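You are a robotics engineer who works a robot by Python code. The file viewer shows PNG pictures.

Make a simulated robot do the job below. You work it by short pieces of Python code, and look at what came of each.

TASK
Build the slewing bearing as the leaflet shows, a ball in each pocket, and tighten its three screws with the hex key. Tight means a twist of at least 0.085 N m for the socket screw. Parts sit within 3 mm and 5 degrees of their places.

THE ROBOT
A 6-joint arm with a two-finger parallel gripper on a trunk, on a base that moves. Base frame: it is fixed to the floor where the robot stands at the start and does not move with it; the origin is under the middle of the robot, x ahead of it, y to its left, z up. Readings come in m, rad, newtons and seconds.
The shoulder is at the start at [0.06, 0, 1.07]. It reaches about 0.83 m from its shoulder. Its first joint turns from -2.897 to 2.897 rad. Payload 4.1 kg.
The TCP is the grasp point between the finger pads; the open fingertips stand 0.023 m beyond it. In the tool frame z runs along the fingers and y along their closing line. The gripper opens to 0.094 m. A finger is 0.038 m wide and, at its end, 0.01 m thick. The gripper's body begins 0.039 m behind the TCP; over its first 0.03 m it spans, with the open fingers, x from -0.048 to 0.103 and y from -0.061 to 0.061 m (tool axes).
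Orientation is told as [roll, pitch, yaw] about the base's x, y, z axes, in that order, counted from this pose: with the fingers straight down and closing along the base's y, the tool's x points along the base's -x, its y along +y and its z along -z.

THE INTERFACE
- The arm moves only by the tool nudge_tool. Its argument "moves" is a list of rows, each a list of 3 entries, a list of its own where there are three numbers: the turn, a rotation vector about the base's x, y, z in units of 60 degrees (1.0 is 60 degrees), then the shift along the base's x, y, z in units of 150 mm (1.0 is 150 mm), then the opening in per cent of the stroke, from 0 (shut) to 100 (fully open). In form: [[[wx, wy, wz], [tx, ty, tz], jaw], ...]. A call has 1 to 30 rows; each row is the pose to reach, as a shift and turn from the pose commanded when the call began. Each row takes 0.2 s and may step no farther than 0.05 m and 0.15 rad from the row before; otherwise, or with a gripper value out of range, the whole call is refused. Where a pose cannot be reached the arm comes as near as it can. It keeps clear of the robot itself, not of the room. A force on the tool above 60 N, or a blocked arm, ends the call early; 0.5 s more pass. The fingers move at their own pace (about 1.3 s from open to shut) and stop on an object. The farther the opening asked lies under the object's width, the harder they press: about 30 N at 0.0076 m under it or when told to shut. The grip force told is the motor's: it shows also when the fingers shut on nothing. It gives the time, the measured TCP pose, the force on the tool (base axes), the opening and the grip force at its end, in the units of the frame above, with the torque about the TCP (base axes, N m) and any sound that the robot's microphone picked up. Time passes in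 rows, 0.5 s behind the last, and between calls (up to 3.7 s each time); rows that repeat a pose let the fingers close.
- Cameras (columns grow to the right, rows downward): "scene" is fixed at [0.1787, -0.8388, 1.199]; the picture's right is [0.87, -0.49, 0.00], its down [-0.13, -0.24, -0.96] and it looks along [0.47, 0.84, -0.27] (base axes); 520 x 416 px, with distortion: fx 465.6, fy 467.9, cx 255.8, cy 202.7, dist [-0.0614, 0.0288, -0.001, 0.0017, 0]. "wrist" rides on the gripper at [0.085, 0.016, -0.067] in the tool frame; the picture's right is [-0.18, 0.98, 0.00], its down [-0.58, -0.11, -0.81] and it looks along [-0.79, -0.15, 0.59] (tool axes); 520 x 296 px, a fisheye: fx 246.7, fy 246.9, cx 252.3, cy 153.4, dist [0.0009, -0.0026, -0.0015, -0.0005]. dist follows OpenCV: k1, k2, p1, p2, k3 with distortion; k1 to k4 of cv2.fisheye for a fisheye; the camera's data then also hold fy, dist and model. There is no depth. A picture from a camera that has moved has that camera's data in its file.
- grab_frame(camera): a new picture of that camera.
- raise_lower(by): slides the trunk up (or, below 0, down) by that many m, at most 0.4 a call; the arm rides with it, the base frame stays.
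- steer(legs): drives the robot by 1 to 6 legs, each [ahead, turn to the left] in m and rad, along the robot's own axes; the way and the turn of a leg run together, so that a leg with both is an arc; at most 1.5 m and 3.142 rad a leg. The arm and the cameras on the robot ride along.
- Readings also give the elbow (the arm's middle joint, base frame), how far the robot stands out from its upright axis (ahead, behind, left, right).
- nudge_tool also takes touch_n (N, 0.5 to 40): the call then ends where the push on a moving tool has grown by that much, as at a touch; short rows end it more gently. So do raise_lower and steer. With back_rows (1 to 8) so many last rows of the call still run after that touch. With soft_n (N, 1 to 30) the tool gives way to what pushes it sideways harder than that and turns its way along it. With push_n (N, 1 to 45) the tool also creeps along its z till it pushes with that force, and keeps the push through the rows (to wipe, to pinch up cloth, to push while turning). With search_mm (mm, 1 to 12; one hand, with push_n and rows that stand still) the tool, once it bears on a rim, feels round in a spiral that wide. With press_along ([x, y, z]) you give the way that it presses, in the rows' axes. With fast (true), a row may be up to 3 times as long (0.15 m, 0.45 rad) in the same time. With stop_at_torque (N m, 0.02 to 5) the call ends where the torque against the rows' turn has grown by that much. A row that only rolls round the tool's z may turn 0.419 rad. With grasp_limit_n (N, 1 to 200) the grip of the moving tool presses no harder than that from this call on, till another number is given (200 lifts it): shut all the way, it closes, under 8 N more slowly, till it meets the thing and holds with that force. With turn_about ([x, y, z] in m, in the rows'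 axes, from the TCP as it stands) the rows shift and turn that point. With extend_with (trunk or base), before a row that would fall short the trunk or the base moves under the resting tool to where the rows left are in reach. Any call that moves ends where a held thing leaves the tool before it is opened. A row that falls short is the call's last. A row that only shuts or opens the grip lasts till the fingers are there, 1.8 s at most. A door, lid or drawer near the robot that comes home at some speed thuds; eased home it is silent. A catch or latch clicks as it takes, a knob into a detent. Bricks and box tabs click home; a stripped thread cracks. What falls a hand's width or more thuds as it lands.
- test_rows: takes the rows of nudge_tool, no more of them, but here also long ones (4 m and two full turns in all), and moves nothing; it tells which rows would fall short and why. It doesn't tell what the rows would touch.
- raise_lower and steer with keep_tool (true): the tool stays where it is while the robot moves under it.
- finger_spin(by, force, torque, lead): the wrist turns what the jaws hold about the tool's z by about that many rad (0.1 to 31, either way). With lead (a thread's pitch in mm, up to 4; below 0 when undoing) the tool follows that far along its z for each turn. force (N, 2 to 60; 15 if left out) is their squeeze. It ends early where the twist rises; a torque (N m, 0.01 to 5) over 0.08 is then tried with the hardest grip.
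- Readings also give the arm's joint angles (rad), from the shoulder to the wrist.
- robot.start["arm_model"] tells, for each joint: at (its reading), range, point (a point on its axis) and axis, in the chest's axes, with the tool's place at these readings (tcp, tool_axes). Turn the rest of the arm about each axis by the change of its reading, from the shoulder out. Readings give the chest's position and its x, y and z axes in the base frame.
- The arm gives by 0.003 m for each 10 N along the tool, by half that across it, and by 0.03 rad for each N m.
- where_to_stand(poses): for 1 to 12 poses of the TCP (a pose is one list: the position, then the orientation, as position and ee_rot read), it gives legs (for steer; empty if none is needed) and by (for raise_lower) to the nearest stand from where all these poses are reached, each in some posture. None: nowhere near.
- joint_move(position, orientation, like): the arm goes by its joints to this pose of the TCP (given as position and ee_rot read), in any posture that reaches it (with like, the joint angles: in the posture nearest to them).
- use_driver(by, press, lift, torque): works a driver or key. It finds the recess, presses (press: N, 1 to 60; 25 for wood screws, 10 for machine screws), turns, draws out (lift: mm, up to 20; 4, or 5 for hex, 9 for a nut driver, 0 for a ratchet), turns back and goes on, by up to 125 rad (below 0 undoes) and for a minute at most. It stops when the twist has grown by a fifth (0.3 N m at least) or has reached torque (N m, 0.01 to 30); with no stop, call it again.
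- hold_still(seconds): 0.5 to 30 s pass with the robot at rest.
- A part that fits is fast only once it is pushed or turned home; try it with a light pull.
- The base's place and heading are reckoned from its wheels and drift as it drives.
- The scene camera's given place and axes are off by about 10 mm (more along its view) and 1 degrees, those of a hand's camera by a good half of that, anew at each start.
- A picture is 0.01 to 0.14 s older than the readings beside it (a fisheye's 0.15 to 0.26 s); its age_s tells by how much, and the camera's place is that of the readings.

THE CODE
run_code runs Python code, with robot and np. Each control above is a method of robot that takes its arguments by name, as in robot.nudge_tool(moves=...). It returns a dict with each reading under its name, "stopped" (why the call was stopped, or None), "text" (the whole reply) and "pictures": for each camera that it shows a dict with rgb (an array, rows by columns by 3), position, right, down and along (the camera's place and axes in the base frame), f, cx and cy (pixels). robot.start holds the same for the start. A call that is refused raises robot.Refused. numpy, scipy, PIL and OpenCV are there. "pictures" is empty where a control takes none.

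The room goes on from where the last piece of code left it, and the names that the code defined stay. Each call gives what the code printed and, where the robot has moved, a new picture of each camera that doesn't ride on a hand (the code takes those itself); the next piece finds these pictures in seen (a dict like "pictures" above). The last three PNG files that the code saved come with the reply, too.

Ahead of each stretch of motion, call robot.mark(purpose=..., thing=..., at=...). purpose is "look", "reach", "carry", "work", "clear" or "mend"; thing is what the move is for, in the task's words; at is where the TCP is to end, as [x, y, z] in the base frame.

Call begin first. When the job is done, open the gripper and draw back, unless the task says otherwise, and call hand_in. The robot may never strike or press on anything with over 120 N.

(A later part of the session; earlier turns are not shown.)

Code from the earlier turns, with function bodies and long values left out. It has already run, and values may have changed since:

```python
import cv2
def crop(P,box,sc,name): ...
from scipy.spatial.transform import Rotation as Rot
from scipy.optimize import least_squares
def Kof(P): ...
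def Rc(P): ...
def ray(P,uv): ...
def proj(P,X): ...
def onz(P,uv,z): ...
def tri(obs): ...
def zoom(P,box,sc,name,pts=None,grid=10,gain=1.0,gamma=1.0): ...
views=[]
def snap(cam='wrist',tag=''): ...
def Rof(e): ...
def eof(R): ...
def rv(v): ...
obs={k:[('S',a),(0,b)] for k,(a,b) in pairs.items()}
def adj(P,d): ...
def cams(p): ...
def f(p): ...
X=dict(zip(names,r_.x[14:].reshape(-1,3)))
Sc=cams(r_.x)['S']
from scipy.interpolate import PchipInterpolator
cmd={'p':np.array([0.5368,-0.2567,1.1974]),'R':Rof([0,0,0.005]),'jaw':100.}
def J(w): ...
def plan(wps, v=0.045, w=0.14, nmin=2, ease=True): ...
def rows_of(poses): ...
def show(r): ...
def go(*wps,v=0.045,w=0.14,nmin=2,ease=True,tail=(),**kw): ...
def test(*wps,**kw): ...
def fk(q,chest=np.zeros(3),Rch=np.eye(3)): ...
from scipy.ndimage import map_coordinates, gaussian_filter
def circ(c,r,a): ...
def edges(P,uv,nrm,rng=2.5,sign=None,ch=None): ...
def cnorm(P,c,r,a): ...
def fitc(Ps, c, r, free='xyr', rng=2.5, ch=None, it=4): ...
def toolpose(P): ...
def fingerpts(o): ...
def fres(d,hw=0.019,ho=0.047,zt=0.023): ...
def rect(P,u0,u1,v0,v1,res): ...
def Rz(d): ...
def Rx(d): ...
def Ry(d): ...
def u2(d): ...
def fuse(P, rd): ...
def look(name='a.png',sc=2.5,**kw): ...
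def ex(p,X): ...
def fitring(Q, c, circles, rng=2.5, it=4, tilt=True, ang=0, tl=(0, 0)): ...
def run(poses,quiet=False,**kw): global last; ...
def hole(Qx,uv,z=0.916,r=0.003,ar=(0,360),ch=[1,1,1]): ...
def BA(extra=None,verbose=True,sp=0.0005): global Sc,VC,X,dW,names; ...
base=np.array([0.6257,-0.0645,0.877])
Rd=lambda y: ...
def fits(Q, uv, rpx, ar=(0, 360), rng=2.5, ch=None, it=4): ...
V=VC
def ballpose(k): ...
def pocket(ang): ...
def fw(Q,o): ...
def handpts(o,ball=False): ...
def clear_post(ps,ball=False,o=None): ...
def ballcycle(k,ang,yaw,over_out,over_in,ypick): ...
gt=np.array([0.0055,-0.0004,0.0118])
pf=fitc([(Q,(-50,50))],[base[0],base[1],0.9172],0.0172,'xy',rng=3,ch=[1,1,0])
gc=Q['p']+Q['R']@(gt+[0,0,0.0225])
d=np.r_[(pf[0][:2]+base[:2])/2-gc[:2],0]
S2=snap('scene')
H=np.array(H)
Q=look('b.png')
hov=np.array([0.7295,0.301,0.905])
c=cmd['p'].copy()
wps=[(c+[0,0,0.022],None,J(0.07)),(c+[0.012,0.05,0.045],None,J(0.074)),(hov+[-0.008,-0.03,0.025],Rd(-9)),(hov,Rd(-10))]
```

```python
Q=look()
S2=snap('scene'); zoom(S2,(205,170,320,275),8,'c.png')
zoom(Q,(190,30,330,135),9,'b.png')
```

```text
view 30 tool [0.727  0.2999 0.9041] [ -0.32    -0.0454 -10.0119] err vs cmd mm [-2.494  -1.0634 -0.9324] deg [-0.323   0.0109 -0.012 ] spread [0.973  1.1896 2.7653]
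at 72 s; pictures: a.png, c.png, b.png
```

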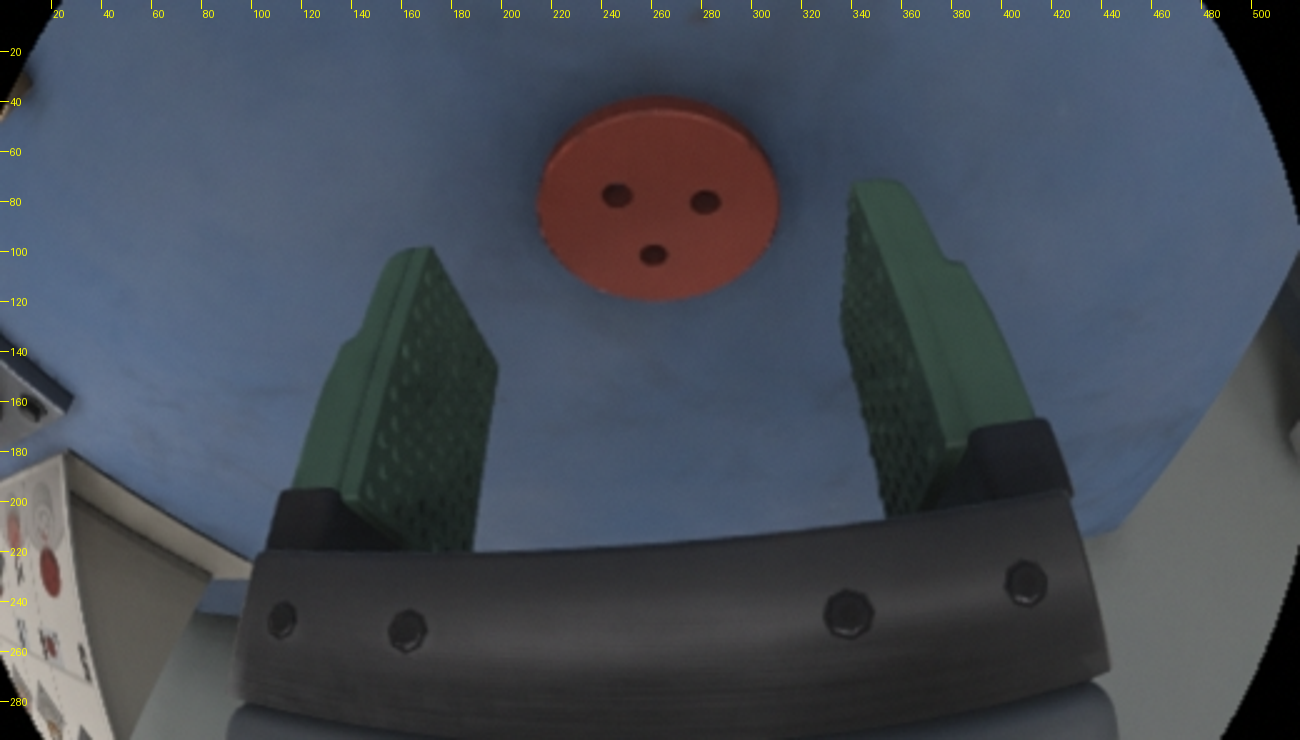

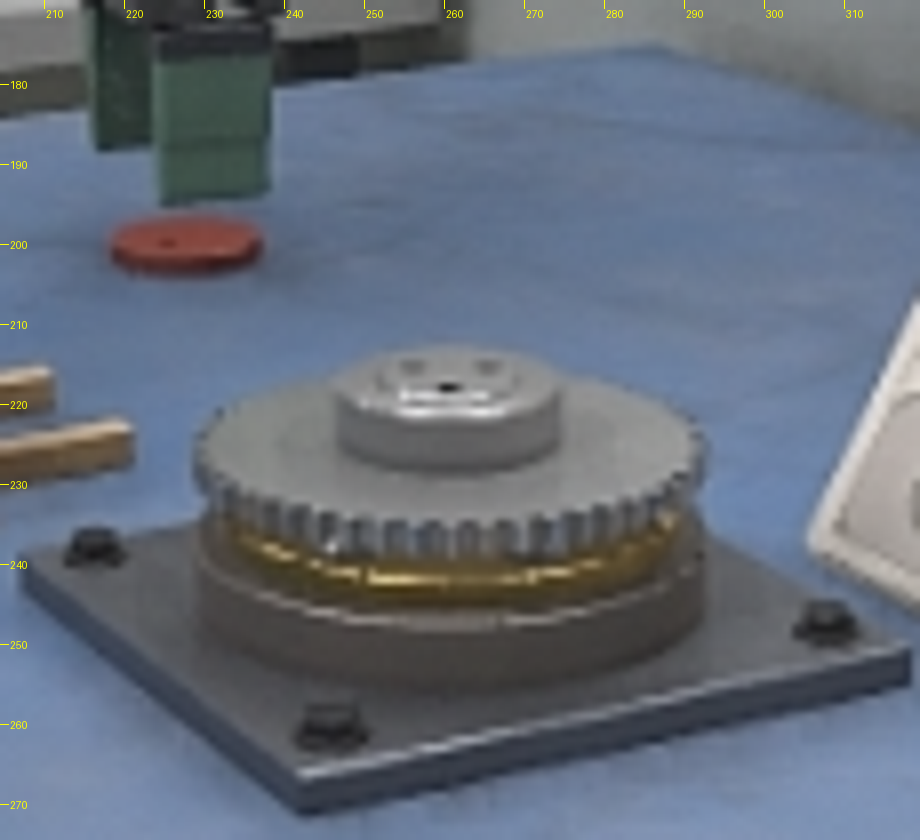

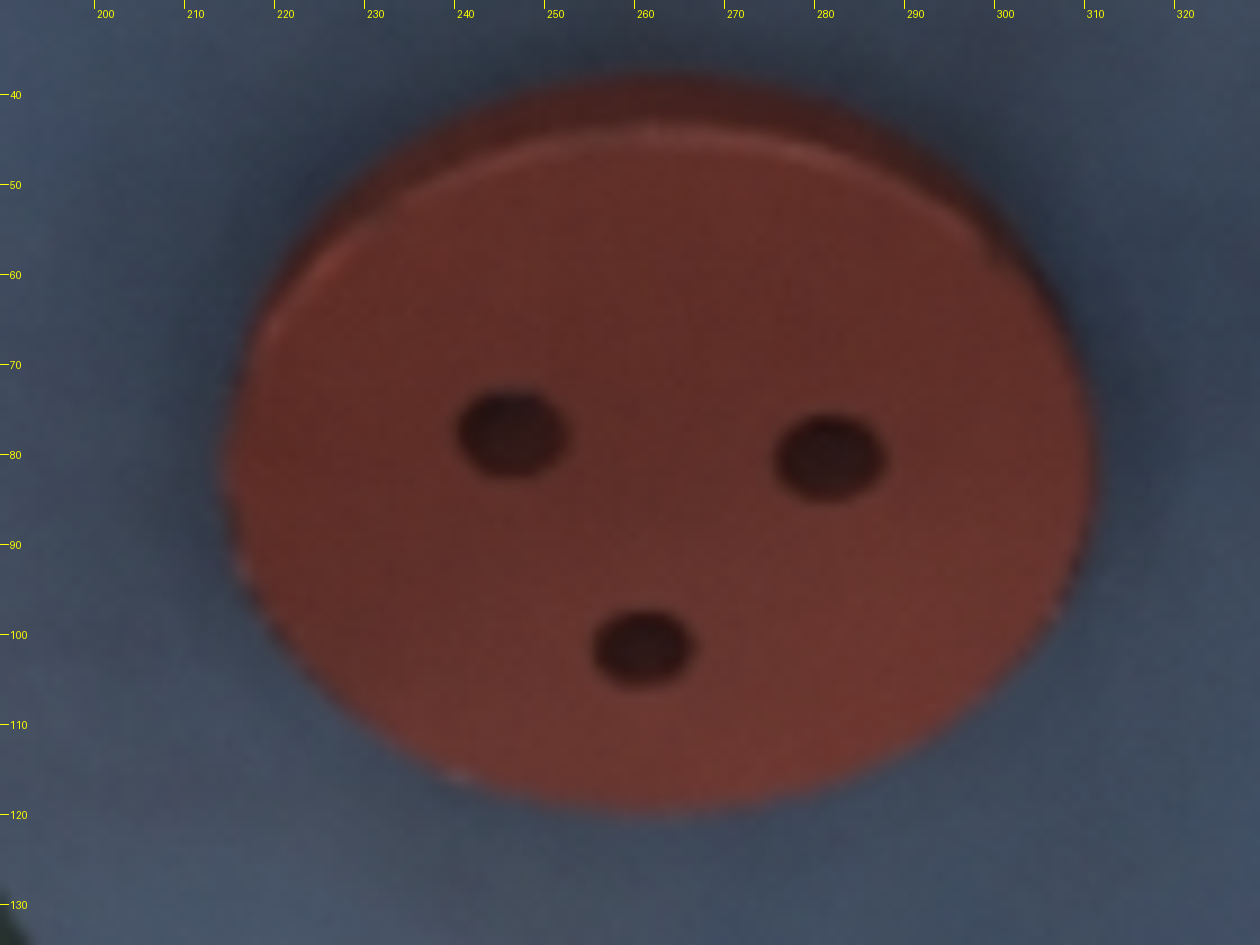

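```python
def tri3(Q,uvs,z,r=0.0033,ch=[1,1,1],R=0.011):
    U=[];rs=[]
    for uv in uvs:
        f_=fitc([(Q,(0,360))],onz(Q,uv,z),r,'xyr',rng=2,ch=ch); U.append(proj(Q,f_[0][:3])); rs.append(f_[0][3])
    H=onz(Q,U,z); c=H.mean(0); rr=np.linalg.norm(H-c,axis=1); ang=np.degrees(np.arctan2(*(H-c)[:,1::-1].T))
    k=R/rr.mean(); cs=Q['position']+(c-Q['position'])*k
    an=np.degrees(np.angle(np.exp(3j*np.radians(ang)).mean()))/3
    print('at z',c,rr*1000,ang,'hole r',np.array(rs)*1000,'| scaled',cs,'angle',an)
    return c,cs,an,U
cz,cs,can,U=tri3(Q,[(246.5,77.7),(281.7,80.3),(261,101.7)],0.854)
o=fitc([(Q,(-100,80))],cs,0.027,'r',rng=3,ch=[-1,0,1]); print(o)
print(fitc([(Q,(130,210))],cs-[0,0,0.006],o[0][3],'z',rng=3,ch=[-1,0,1]))
Q29=adj(views[29],dW); pz,ps_,pan,_=tri3(Q29,[(261,140),(232,116.5),(279.3,111)],0.9172,0.003)
print(fitc([(Q29,(0,360))],ps_,0.0185,'xyr',rng=2,ch=[1,1,1]))
```

```text
at z [0.7332 0.3    0.854 ] [11.1848 11.2315 11.162 ] [-145.6405   94.0868  -25.9844] hole r [3.3465 3.3664 3.3156] | scaled [0.7317 0.3004 0.8559] angle -25.84602326964217
(array([0.7317, 0.3004, 0.8559, 0.0263]), np.float64(0.18035385929450212), 45)
(array([0.7317, 0.3004, 0.8473, 0.0263]), np.float64(0.10953358418671953), 20)
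at z [ 0.6292 -0.0648  0.9172] [11.3    11.3567 11.3408] [  -1.6668 -121.5947  118.121 ] hole r [3.1107 3.1702 3.1595] | scaled [ 0.627  -0.0644  0.9193] angle -1.7134824155261918
(array([ 0.6257, -0.0644,  0.9193,  0.0184]), np.float64(0.323521009087895), 87)
at 72 s; pictures: none, as the robot has not moved
```

```python
g=np.array([0.7325,0.3008,0.876])
robot.mark(purpose='reach',thing='cap',at=list(g))
r=go((g+[0,0,0.01],Rd(-24.1),J(0.068)),(g,None,J(0.064)),v=0.012,tail=[0])
Q=look()
cz,cs,can,U=tri3(Q,proj(Q,cs+0.011*np.array([u2(-25.8+120*i) for i in range(3)])),0.856)
print('cap in tool',Q['R'].T@(cs-Q['p']))
```

```text
t 74.5 stop None pos [0.7316, 0.2996, 0.8748] rot [-0.002, -0.002, -0.42] F [0.3, -0.2, -0.4] T [0.05, 0.0, 0.0] open 0.0531 gf 29.4
    {'joint angles': [-0.555, 0.941, 0.0, 1.272, -0.002, 0.929, 0.983], "joints allow a turn about the tool's z of": [1.92, -3.84]} cmd [0.7325 0.3008 0.876 ] [ 0.      0.     -0.4206]
view 31 tool [0.7315 0.3001 0.8752] [ -0.1001  -0.0865 -24.1076] err vs cmd mm [-1.0066 -0.7371 -0.8412] deg [-0.1267 -0.0381 -0.0077] spread [0.5206 0.9386 1.9844]
at z [0.7315 0.2996 0.856 ] [11.033  11.0496 11.0576] [ -25.5832   94.3188 -145.5576] hole r [3.2711 3.3278 3.3282] | scaled [0.7312 0.2998 0.8563] angle -25.607306007207942
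cap in tool [ 0.0002 -0.0003  0.0188]
at 75 s; pictures: scene, a.png
```

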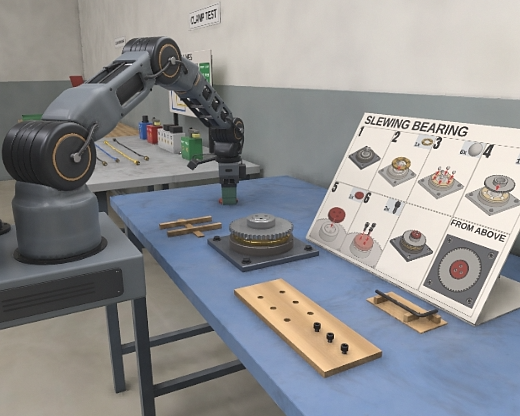

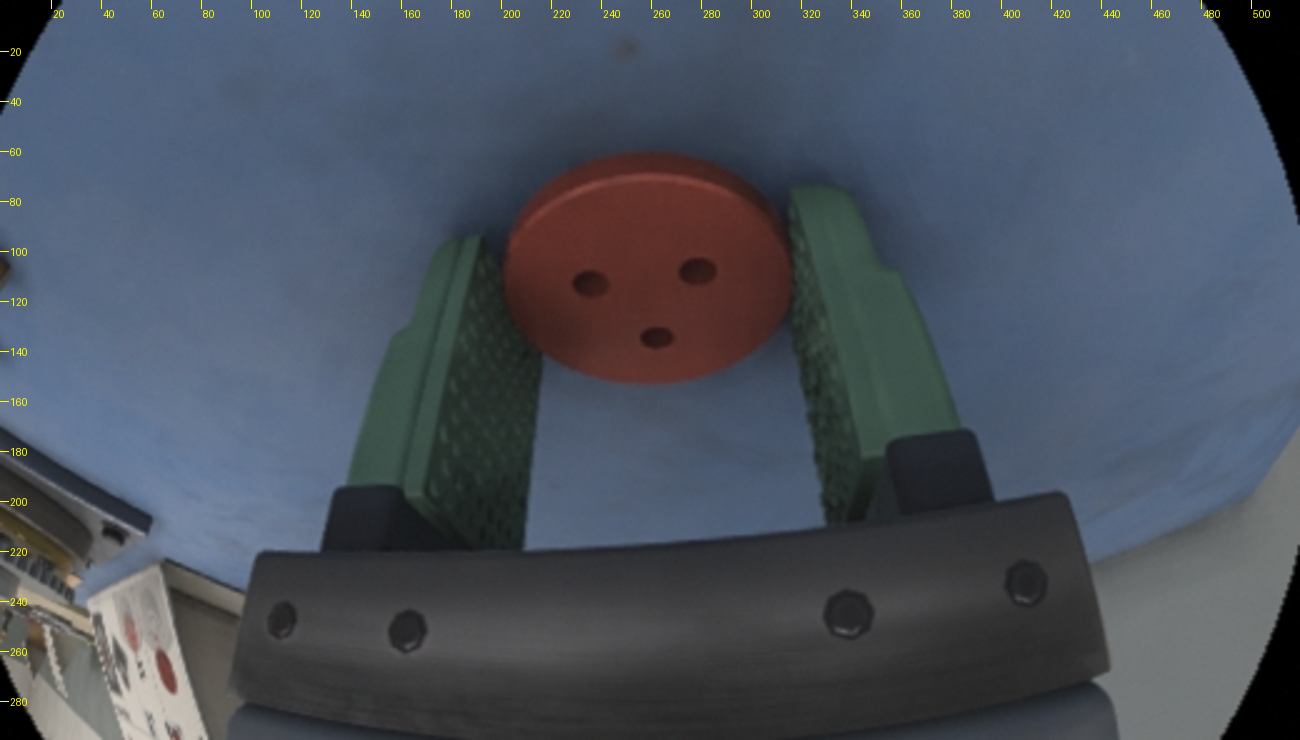

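```python
cap_t=Q['R'].T@(cs-Q['p']); cap_a=can-np.degrees(eof(Q['R'])[2])
post=np.array([0.6268,-0.0645,0.9192])
t=post+[0,0,0.008+0.0035]-Rd(-0.3)@cap_t; print(t,cap_a)
c=cmd['p'].copy()
robot.mark(purpose='carry',thing='cap',at=[t[0],t[1],0.946])
r=go((c+[-0.002,-0.004,0.03],),(c+[-0.04,-0.14,0.095],Rd(-14)),(t+[0.003,0.012,0.024],Rd(-0.3)),(t+[0,0,0.008],),(t,))
```

```text
[ 0.627  -0.0642  0.9495] -1.4996903657524356
t 77.5 stop None pos [0.6245, -0.0656, 0.9485] rot [0.001, 0.0, -0.006] F [0.0, 1.1, -1.2] T [-0.01, 0.0, 0.02] open 0.0531 gf 29.3
    {'joint angles': [0.182, 0.311, 0.0, 2.112, 0.003, 0.719, -0.175], "joints allow a turn about the tool's z of": [3.142, -2.793]} cmd [ 0.627  -0.0642  0.9495] [ 0.      0.     -0.0052]
at 77 s; pictures: scene
```

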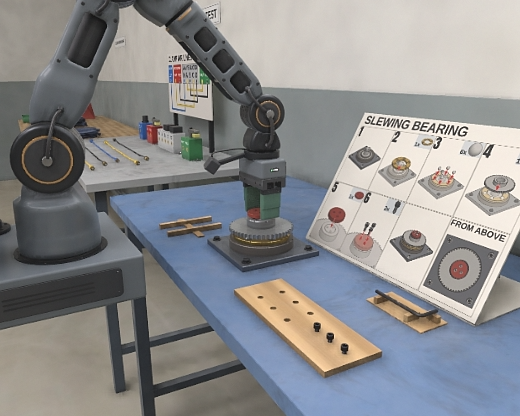

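```python
Q=look()
zoom(Q29,(105,0,410,185),4.2,'b.png')
cz,cs,can,U=tri3(Q,proj(Q,Q['p']+Q['R']@cap_t+0.011*np.array([u2(-1.7+120*i) for i in range(3)])),Q['p'][2]-cap_t[2])
```

```text
view 32 tool [ 0.6256 -0.0655  0.9496] [ 0.1196 -0.0136 -0.2732] err vs cmd mm [-1.3926 -1.266   0.0384] deg [ 0.1195 -0.0142  0.0268] spread [2.1084 0.7556 2.2489]
at z [ 0.6255 -0.0657  0.9307] [10.9785 10.9654 11.0168] [  -1.7515  117.9778 -121.946 ] hole r [3.2536 3.3486 3.2919] | scaled [ 0.6256 -0.0657  0.9306] angle -1.9065497864828878
at 77 s; pictures: a.png, b.png
```

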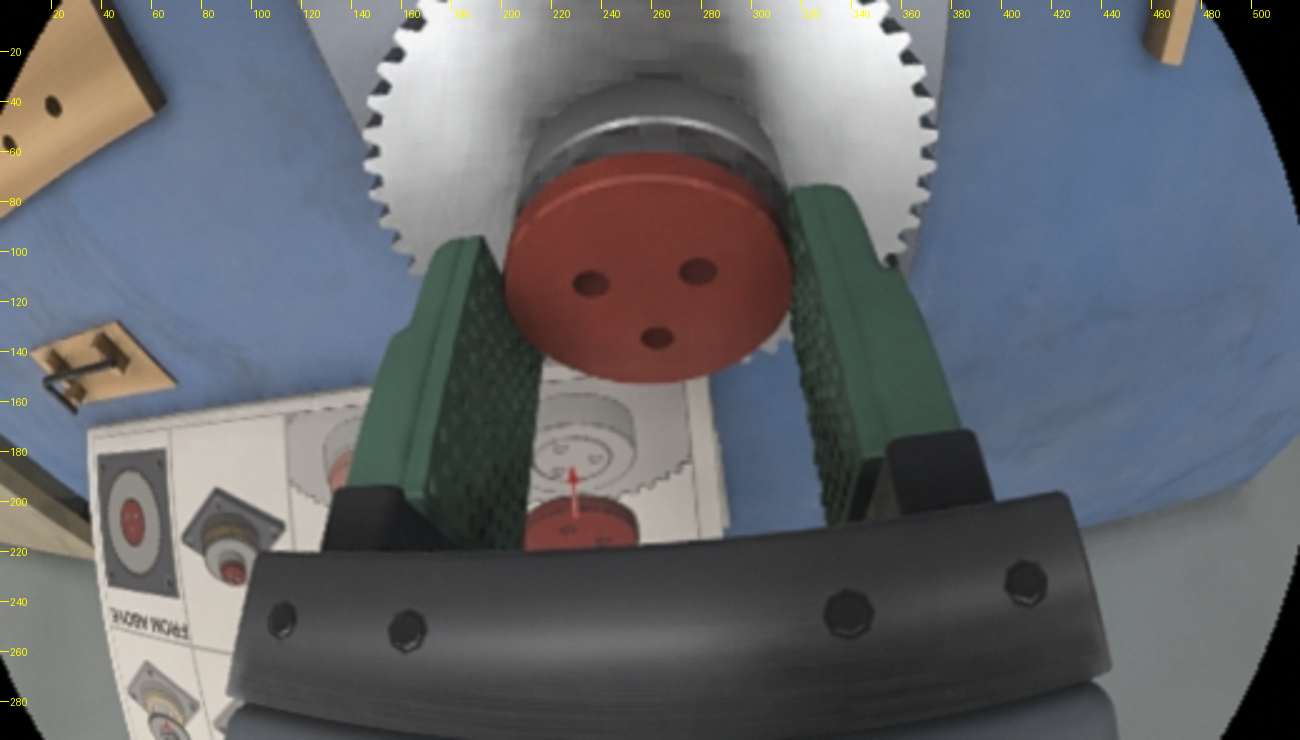

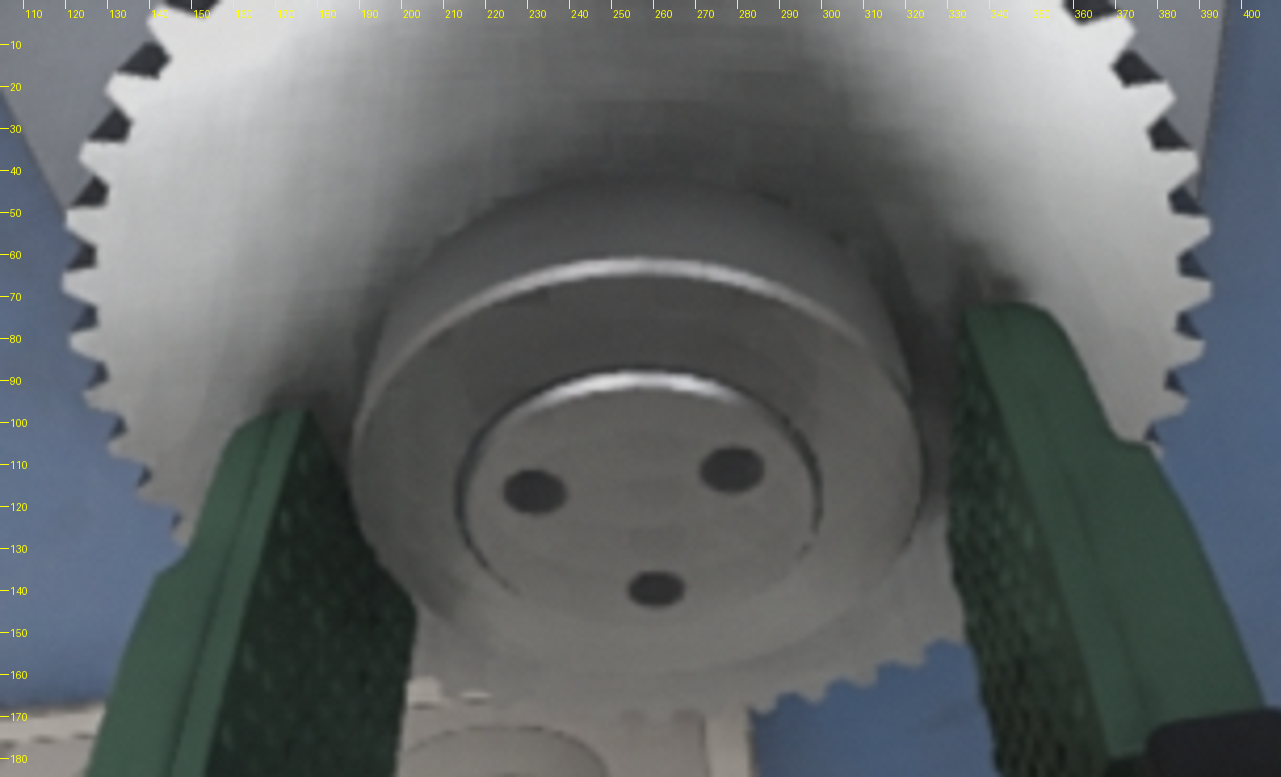

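```python
from skimage import measure as _m
```

```text
Traceback (most recent call last):
  File "code59", line 2, in <module>
    from skimage import measure as _m
ModuleNotFoundError: No module named 'skimage'
at 77 s; pictures: none, as the robot has not moved
```

```python
def edgepts(P,maskf,lo=40,hi=90):
    g=cv2.cvtColor(P['rgb'],cv2.COLOR_RGB2GRAY); rch=P['rgb'][...,0].astype(float)
    E=cv2.Canny(P['rgb'][...,0].copy(),lo,hi,L2gradient=True); gs=gaussian_filter(rch,0.8); gy,gx=np.gradient(gs)
    v,u=np.nonzero(E); k=maskf(u,v); u,v=u[k],v[k]; n=np.c_[gx[v,u],gy[v,u]]; n/=np.linalg.norm(n,axis=1)[:,None]
    e,ok=edges(P,np.c_[u,v].astype(float),n,1.0,ch=[1,0,0])
    br=map_coordinates(rch,[(e+2*n)[:,1],(e+2*n)[:,0]],order=1)
    return e[ok],n[ok],br[ok]
e,n,br=edgepts(Q29,lambda u,v:((u<160)&(u>112)&(v<108)&(v>3))|((u>352)&(u<394)&(v<100)&(v>3)),60,140)
k=br>135; e,n=e[k],n[k]; print(len(e))
hubc=np.array([0.6262,-0.0644])
for zt_ in(0.900,0.902,0.904,0.906):
    W_=onz(Q29,e,zt_)
    def f(p):
        d=W_[:,:2]-p[:2]; th=np.arctan2(d[:,1],d[:,0]); return np.hypot(*d.T)-p[2]-p[3]*np.cos(48*th)-p[4]*np.sin(48*th)
    s=least_squares(f,[0.626,-0.0644,0.063,0.002,0],loss='soft_l1',f_scale=0.0003); print(zt_,s.x,np.std(s.fun))
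zoom(Q29,(105,0,410,185),4.2,'b.png',pts=e)
```

```text
370
0.9 [ 0.6286 -0.0648  0.0648  0.0025  0.0003] 0.0002879562295534767
0.902 [ 0.627  -0.0645  0.0634  0.0024  0.0003] 0.0002815348697347132
0.904 [ 0.6253 -0.0642  0.0619  0.0024  0.0003] 0.00027511487844032105
0.906 [ 0.6236 -0.0639  0.0605  0.0023  0.0003] 0.000268696233097405
at 77 s; pictures: b.png
```

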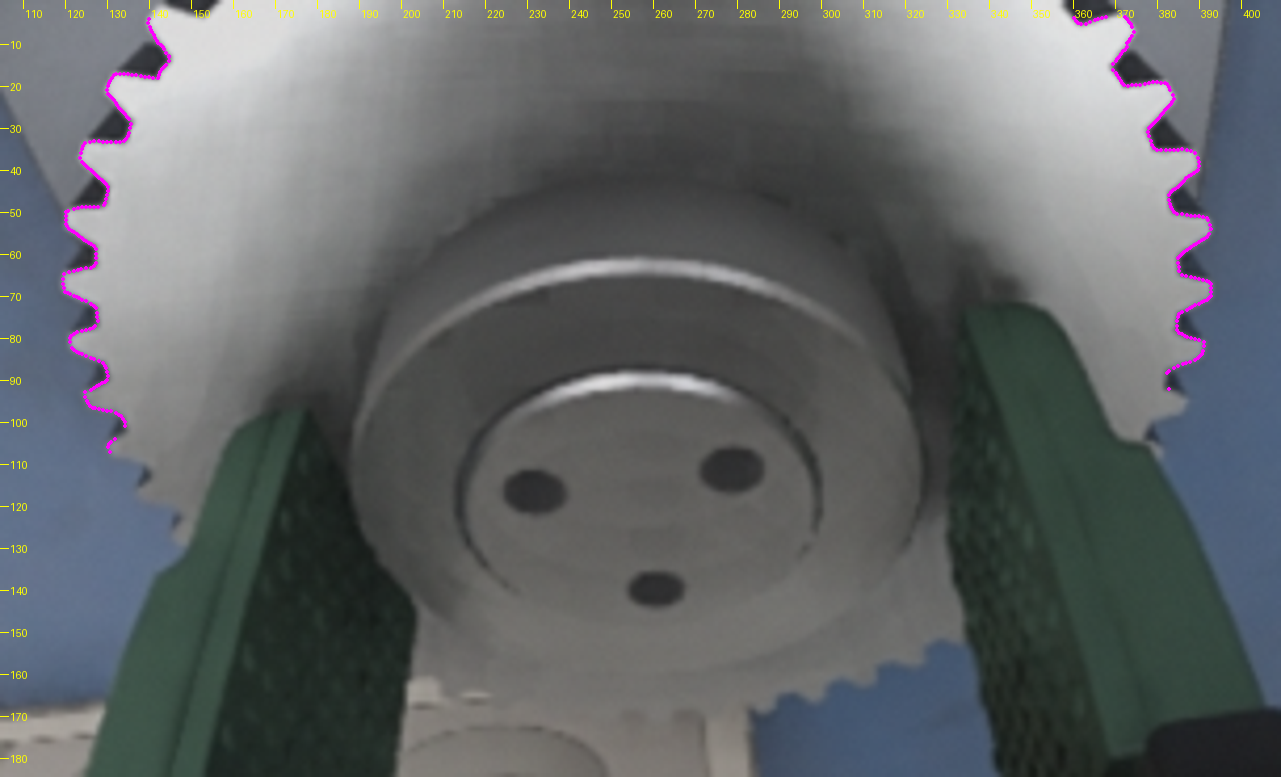

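```python
GM=onz(Q29,e,0.9026); GN=onz(Q29,e+0.5*n,0.9026)-GM
post29=np.array([0.6270,-0.0644,0.9193])
def track(Q,name=None,rng=3,init=np.zeros(4)):
    p=init.copy()
    def T(p,Xs): return post29+p[:3]+(Xs-post29)@rv([0,0,p[3]]).T
    for it in range(6):
        uv=proj(Q,T(p,GM)); t3=np.c_[-GN[:,1],GN[:,0],GN[:,2]]
        # tangent in the plane -> picture normal
        tg=onz(Q29,e+0.5*np.c_[-n[:,1],n[:,0]],0.9026); tt=proj(Q,T(p,tg))-uv; nn=np.c_[tt[:,1],-tt[:,0]]; nn/=np.linalg.norm(nn,axis=1)[:,None]
        ee,ok=edges(Q,uv,nn,rng,ch=[1,0,0])
        s=least_squares(lambda x:(((proj(Q,T(x,GM))-ee)*nn).sum(1))[ok],p,loss='cauchy',f_scale=0.3,x_scale=[.001]*3+[.02]); p=s.x; rng=max(1.25,rng*.75)
    print('track',1000*p[:3],np.degrees(p[3]),'res',np.median(np.abs(s.fun)),ok.sum())
    if name: zoom(Q,(105,0,410,185),4.2,name,pts=proj(Q,T(p,GM)))
    return post29+p[:3],-1.71+np.degrees(p[3])
pn,pa=track(Q,'b.png'); print('post',pn,pa,'cap',cs,can,'diff mm',1000*(pn-cs))
```

```text
track [-0.036  -0.01   -4.3015] -0.0002968735961468086 res 0.09935166987457643 353
post [ 0.627  -0.0644  0.915 ] -1.7102968735961468 cap [ 0.6256 -0.0657  0.9306] -1.9065497864828878 diff mm [  1.4071   1.3071 -15.6456]
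at 77 s; pictures: b.png
```

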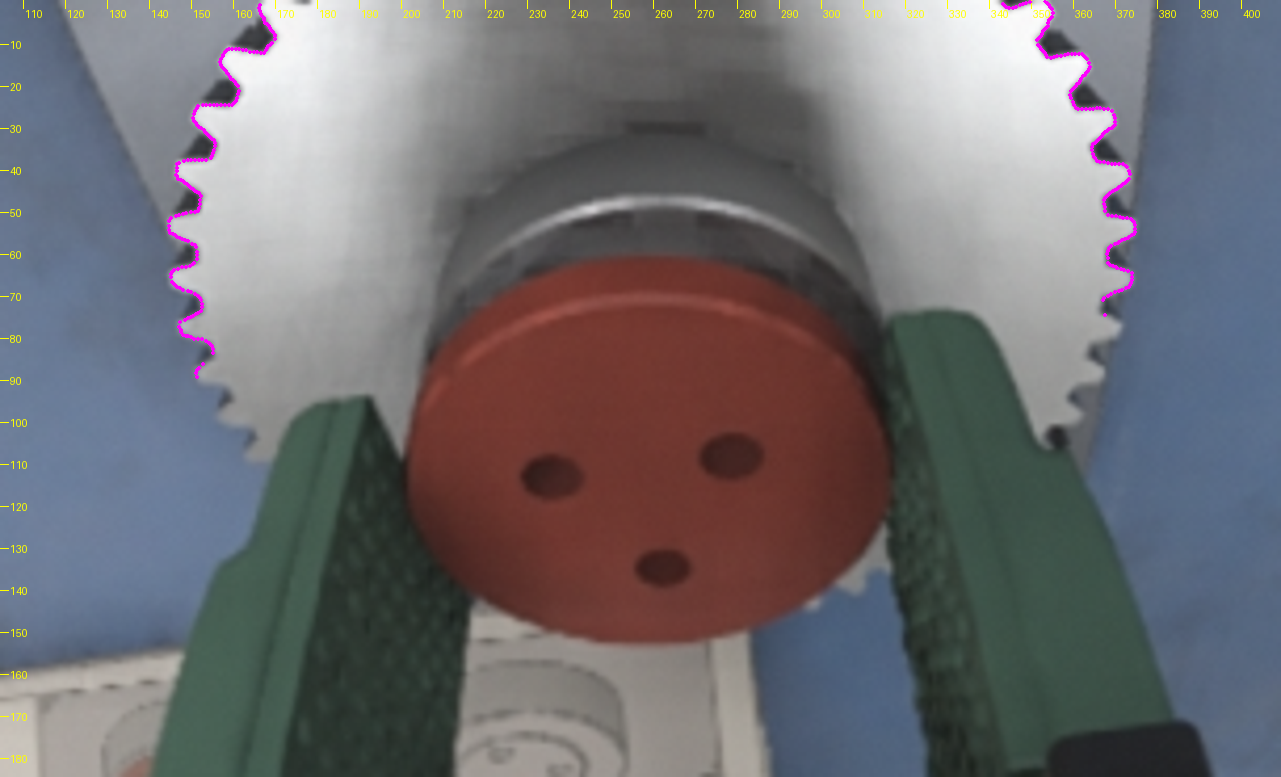

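```python
c=cmd['p'].copy(); d=np.array([0.0014,0.0012,-0.0022]); Rn=Rd(-0.15)
r=run([(c+d*u,Rn,0) for u in (0.7,0.97,1.0)])
Q=look(None)
def capnow(Q,guess,ang=-1.7):
    return tri3(Q,proj(Q,guess+0.011*np.array([u2(ang+120*i) for i in range(3)])),guess[2])
cz,cs,can,U=capnow(Q,Q['p']+Q['R']@cap_t)
pn,pa=track(Q,'b.png'); print('post',pn,pa,'cap',cs,can,'diff mm',1000*(pn-cs))
```

```text
t 78.1 stop None pos [0.6276, -0.0641, 0.9475] rot [0.001, 0.0, -0.006] F [-0.2, -0.3, -1.0] T [0.03, -0.03, 0.02] open 0.0531 gf 30.1
    {'joint angles': [0.175, 0.321, 0.0, 2.107, 0.003, 0.714, -0.168], "joints allow a turn about the tool's z of": [3.142, -2.793]} cmd [ 0.6284 -0.063   0.9473] [ 0.      0.     -0.0026]
view 33 tool [ 0.6276 -0.0644  0.9476] [ 0.0864  0.0291 -0.2966] err vs cmd mm [-0.7364 -1.4291  0.2422] deg [ 0.0865  0.0288 -0.1466] spread [0.0842 2.1042 1.2585]
at z [ 0.6275 -0.0647  0.9287] [10.9904 10.9813 11.0302] [  -1.6781  118.055  -121.8526] hole r [3.2565 3.3395 3.2693] | scaled [ 0.6275 -0.0647  0.9287] angle -1.8252243677326796
track [ 0.1219 -1.1396 -0.618 ] -0.016964400891426812 res 0.09386944515415963 356
post [ 0.6271 -0.0655  0.9187] -1.7269644008914269 cap [ 0.6275 -0.0647  0.9287] -1.8252243677326796 diff mm [ -0.3767  -0.8412 -10.0645]
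at 78 s; pictures: scene, b.png
```

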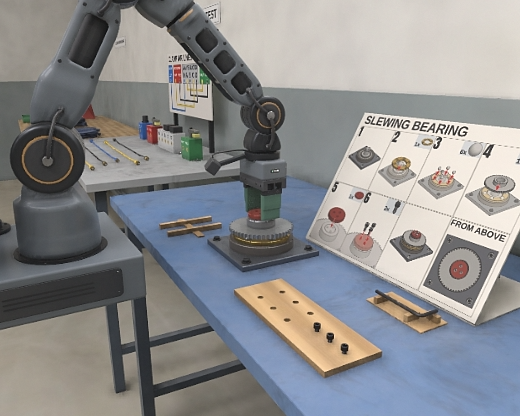

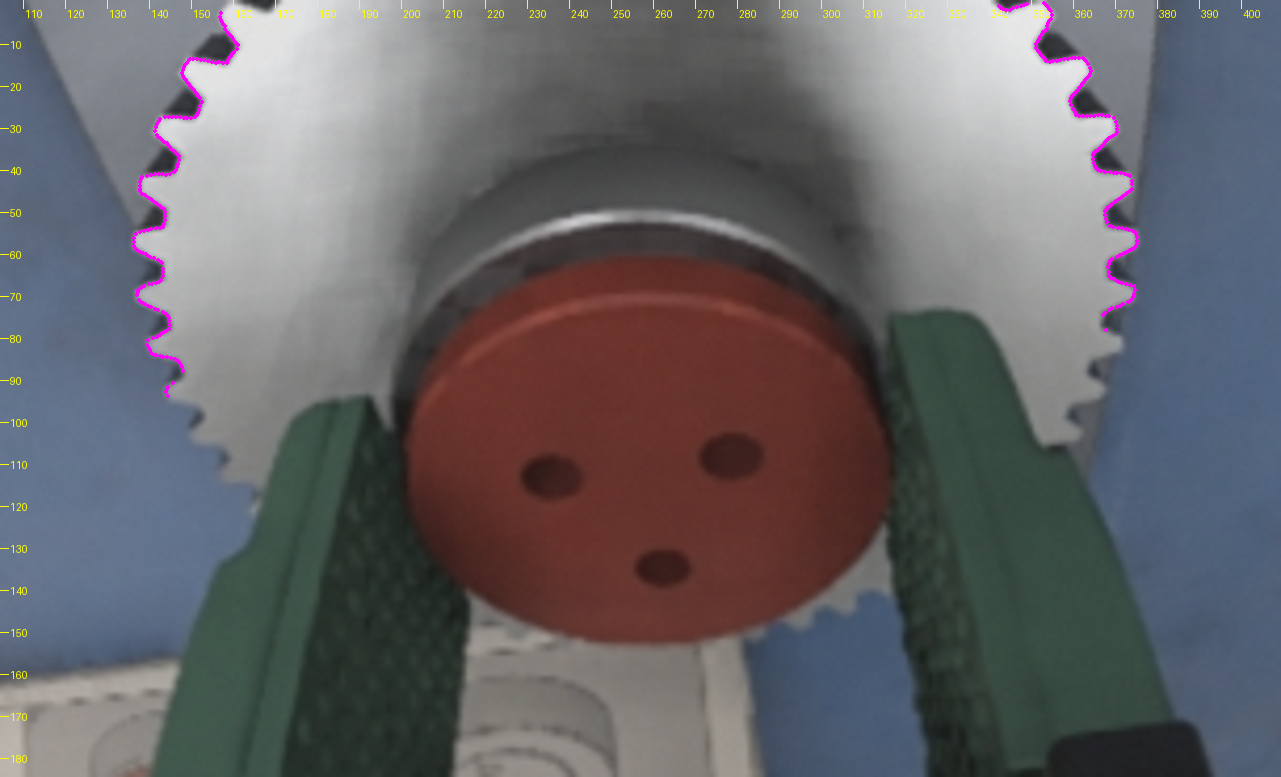

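```python
c=cmd['p'].copy(); d=np.array([-0.0004,-0.00085,0])
r=run([(c+d+[0,0,-z],Rn,0) for z in (0.0003,0.001,0.002,0.003,0.004,0.005)],touch_n=4)
Q=look(None)
cz,cs,can,U=capnow(Q,Q['p']+Q['R']@cap_t)
pn,pa=track(Q,'b.png'); print('post',pn,pa,'cap',cs,can,'diff mm',1000*(pn-cs))
```

```text
t 79.7 stop stopped in row 6: the force on the tool changed by as much as was asked; the commanded pose now lies on the row's line, as far along as the tool got pos [0.6278, -0.0643, 0.9459] rot [0.001, -0.002, -0.006] F [-0.3, -0.3, 1.0] T [-0.03, 0.0, 0.01] open 0.0531 gf 29.2
    {'joint angles': [0.178, 0.325, 0.0, 2.108, 0.002, 0.709, -0.169], "joints allow a turn about the tool's z of": [3.142, -2.793], 'stopped in row 6': "the force on the tool changed by as much as was asked; the commanded pose now lies on the row's line, as far along as the tool got"} cmd [ 0.628  -0.0638  0.9462] [ 0.      0.     -0.0026]
view 34 tool [ 0.6275 -0.0646  0.9456] [ 0.0953 -0.0377 -0.2993] err vs cmd mm [-0.4371 -0.7707 -0.5752] deg [ 0.0951 -0.038  -0.1493] spread [0.4375 0.5657 2.0299]
at z [ 0.6274 -0.0649  0.9268] [11.0047 10.9938 11.0366] [  -1.7617  118.0132 -121.9234] hole r [3.268  3.3386 3.2833] | scaled [ 0.6273 -0.0649  0.9269] angle -1.8906314635150732
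track [ 0.2687 -0.1312 -0.5244] -0.014739848312767295 res 0.08731546396185597 369
post [ 0.6273 -0.0645  0.9188] -1.7247398483127672 cap [ 0.6273 -0.0649  0.9269] -1.8906314635150732 diff mm [-0.0678  0.3307 -8.1128]
at 80 s; pictures: scene, b.png
```

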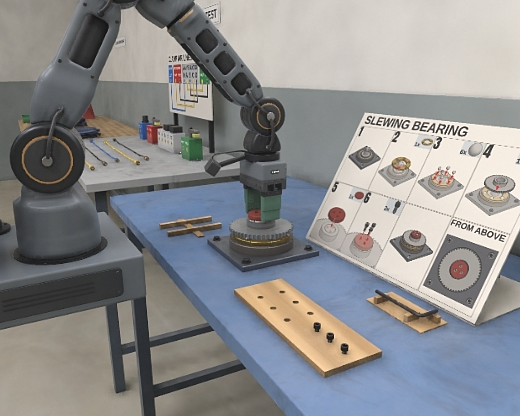

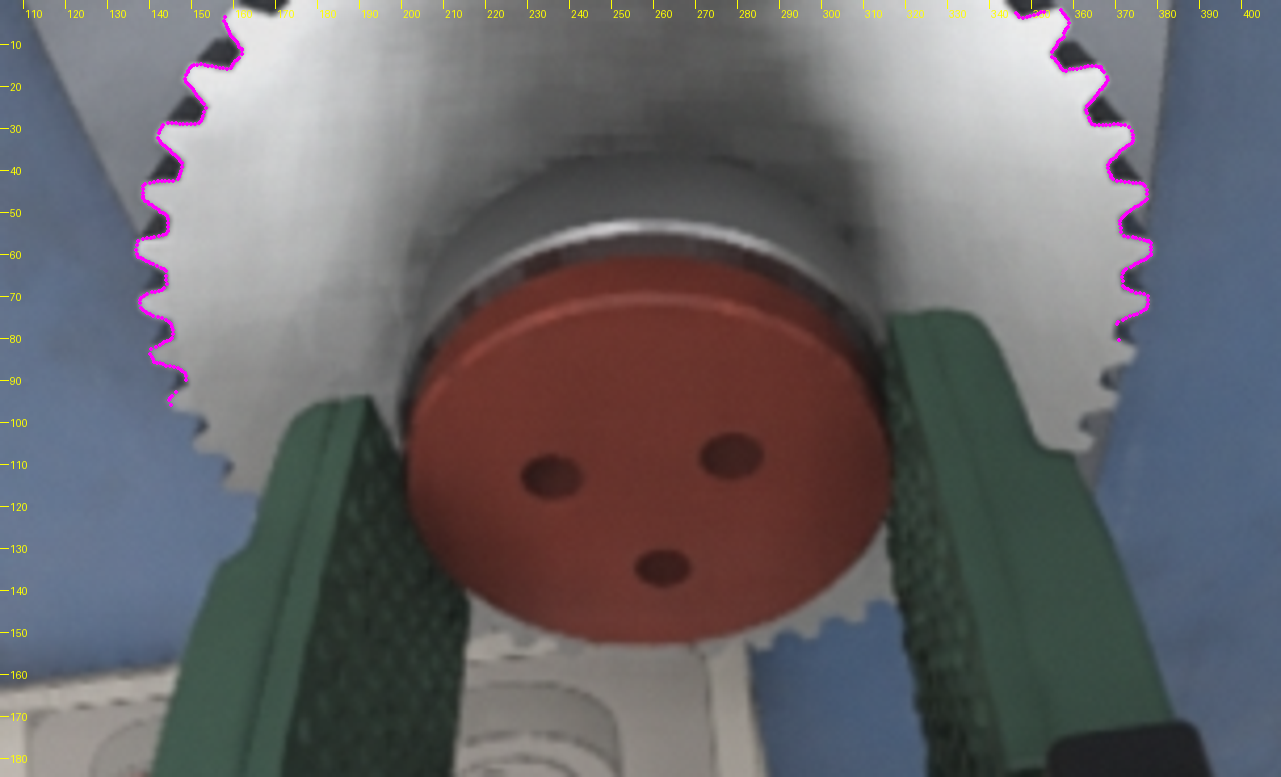

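```python
c=cmd['p'].copy()
robot.mark(purpose='clear',thing='cap',at=list(c+[0,0,0.025]))
r=run([(c+[0,0.00025,0],Rn,0),(c+[0,0.00025,0.0002],Rn,J(0.061))])
Q=look(None)
cz,cs,can,U=capnow(Q,Q['p']+Q['R']@cap_t)
pn,pa=track(Q,'b.png'); print('post',pn,pa,'cap',cs,can,'diff mm',1000*(pn-cs))
Q35=Q
```

```text
t 80.6 stop None pos [0.6268, -0.0636, 0.9464] rot [0.001, -0.002, -0.006] F [0.6, 0.2, 0.3] T [0.0, 0.0, -0.05] open 0.0609 gf 0.2
    {'joint angles': [0.175, 0.323, 0.0, 2.107, 0.002, 0.712, -0.168], "joints allow a turn about the tool's z of": [3.142, -2.793]} cmd [ 0.628  -0.0636  0.9464] [ 0.      0.     -0.0026]
view 35 tool [ 0.6275 -0.0635  0.9464] [ 0.0497 -0.0482 -0.2594] err vs cmd mm [-0.4848  0.065   0.021 ] deg [ 0.0495 -0.0484 -0.1094] spread [1.1896 0.3439 2.145 ]
at z [ 0.626  -0.0646  0.9276] [10.8276 10.8736 10.8764] [  -1.8405  118.0024 -121.7089] hole r [3.2701 3.2608 3.2354] | scaled [ 0.627  -0.0647  0.9266] angle -1.8489920154784307
track [-0.2265 -0.0313 -0.6147] 0.01924165845781082 res 0.09052888950624083 359
post [ 0.6268 -0.0644  0.9187] -1.6907583415421892 cap [ 0.627  -0.0647  0.9266] -1.8489920154784307 diff mm [-0.2416  0.3144 -7.8916]
at 81 s; pictures: scene, b.png
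```

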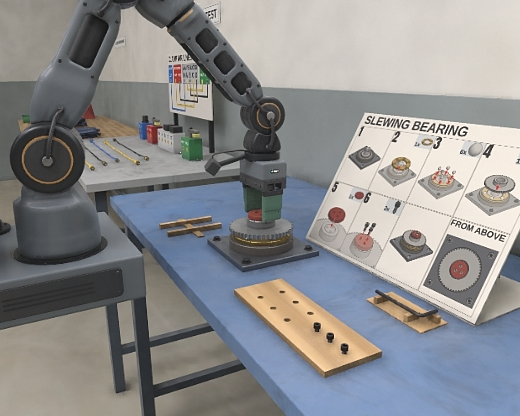

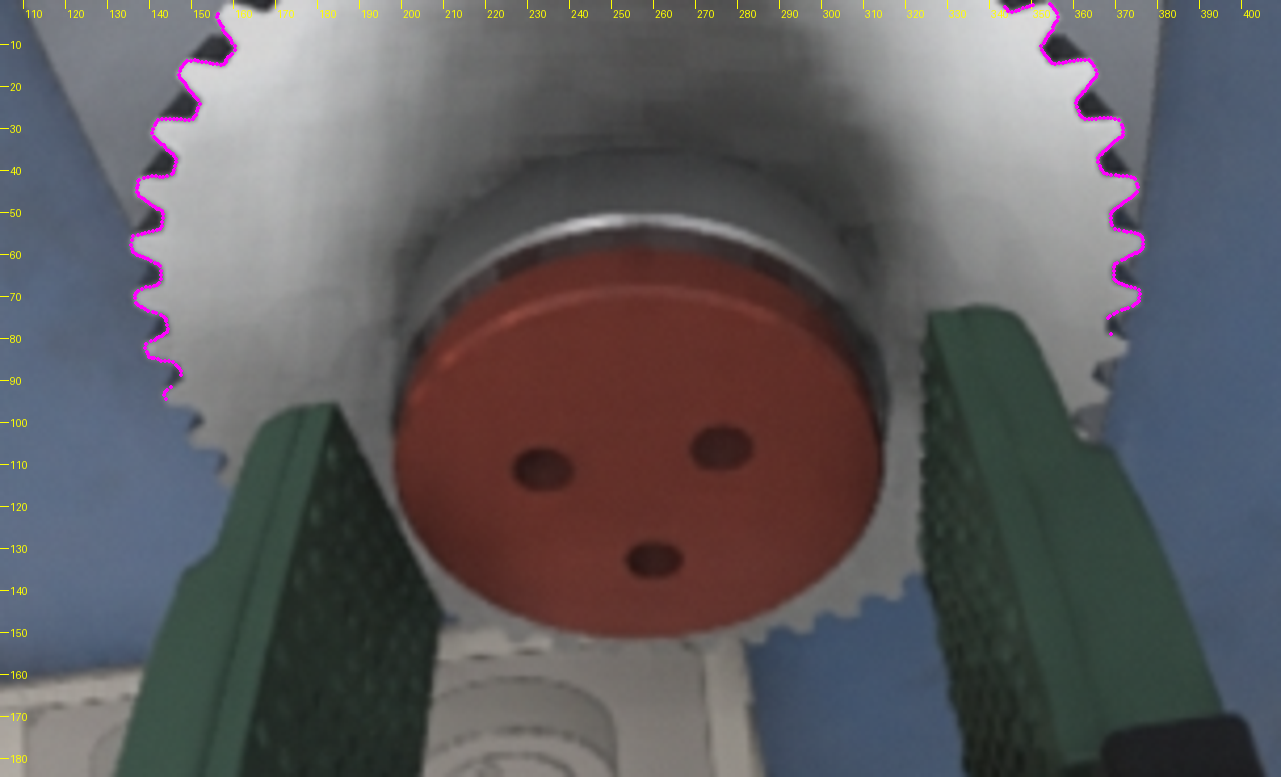

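```python
def plan(wps,v=0.045,w=0.14,nmin=2,ease=True):
    P=[cmd['p']];Rs=[cmd['R']];Jw=[cmd['jaw']]
    for wp in wps:
        p,R,j=(list(wp)+[None,None])[:3]
        P.append(P[-1] if p is None else np.array(p,float)); Rs.append(Rs[-1] if R is None else R); Jw.append(Jw[-1] if j is None else j)
    P=np.array(P); dr=[Rot.from_matrix(Rs[i+1]@Rs[i].T).as_rotvec() for i in range(len(P)-1)]
    L=np.array([max(np.linalg.norm(P[i+1]-P[i])/v,np.linalg.norm(dr[i])/w,1e-3) for i in range(len(P)-1)])
    s=np.r_[0,np.cumsum(L)]; sp=PchipInterpolator(s,P) if len(P)>2 else (lambda t:P[0]+(P[1]-P[0])*t/s[-1])
    def at(t):
        i=min(np.searchsorted(s,t,side='right')-1,len(L)-1); u=(t-s[i])/L[i]
        return np.array(sp(t)),rv(dr[i]*u)@Rs[i],Jw[i]+(Jw[i+1]-Jw[i])*u
    n=max(nmin,int(np.ceil(s[-1])))
    while True:
        k=np.arange(n)+.5
        vel=np.ones(n)
        if ease:
            vel=np.minimum(1,(k+.3)/2.0)
            tail_=[0.02,0.13,0.36,0.68] if ease is True else [0.24,0.64]
            for i,x in enumerate(tail_):
                if i<n: vel[n-1-i]=min(vel[n-1-i],x)
        ts=np.cumsum(vel)/vel.sum()*s[-1]
        out=[at(min(t,s[-1])) for t in ts]
        pp=[cmd['p']]+[o[0] for o in out]; rr=[cmd['R']]+[o[1] for o in out]
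        if max(np.linalg.norm(pp[i+1]-pp[i]) for i in range(n))<=v*1.05 and max(Rot.from_matrix(rr[i+1]@rr[i].T).magnitude() for i in range(n))<=w*1.05: return out
        n+=1
c=cmd['p'].copy(); hov=np.array([0.5275,-0.3877,0.905])
wps=[(c+[0,0,0.016],None,J(0.061)),(c+[-0.02,-0.06,0.03],Rd(0),J(0.045)),(hov+[0.004,0.015,0.018],None,J(0.02)),(hov,)]
robot.mark(purpose='reach',thing='screw',at=[0.5275,-0.3877,0.887])
r=go(*wps)
Q=look()
zoom(Q,(100,50,320,150),6,'b.png',gamma=0.7)
```

```text
t 83.7 stop None pos [0.5278, -0.3882, 0.9052] rot [0.002, 0.004, 0.002] F [-0.2, 0.2, -0.3] T [-0.01, 0.02, -0.01] open 0.0201 gf 0.0
    {'joint angles': [0.96, 0.642, 0.0, 1.728, -0.003, 0.773, -0.953], "joints allow a turn about the tool's z of": [3.84, -1.92]} cmd [ 0.5275 -0.3877  0.905 ] [0. 0. 0.]
view 36 tool [ 0.5275 -0.3883  0.9051] [0.0423 0.2133 0.089 ] err vs cmd mm [ 0.0193 -0.6084  0.0898] deg [0.0422 0.2134 0.0889] spread [0.4779 0.5824 3.0452]
at 84 s; pictures: scene, a.png, b.png
```

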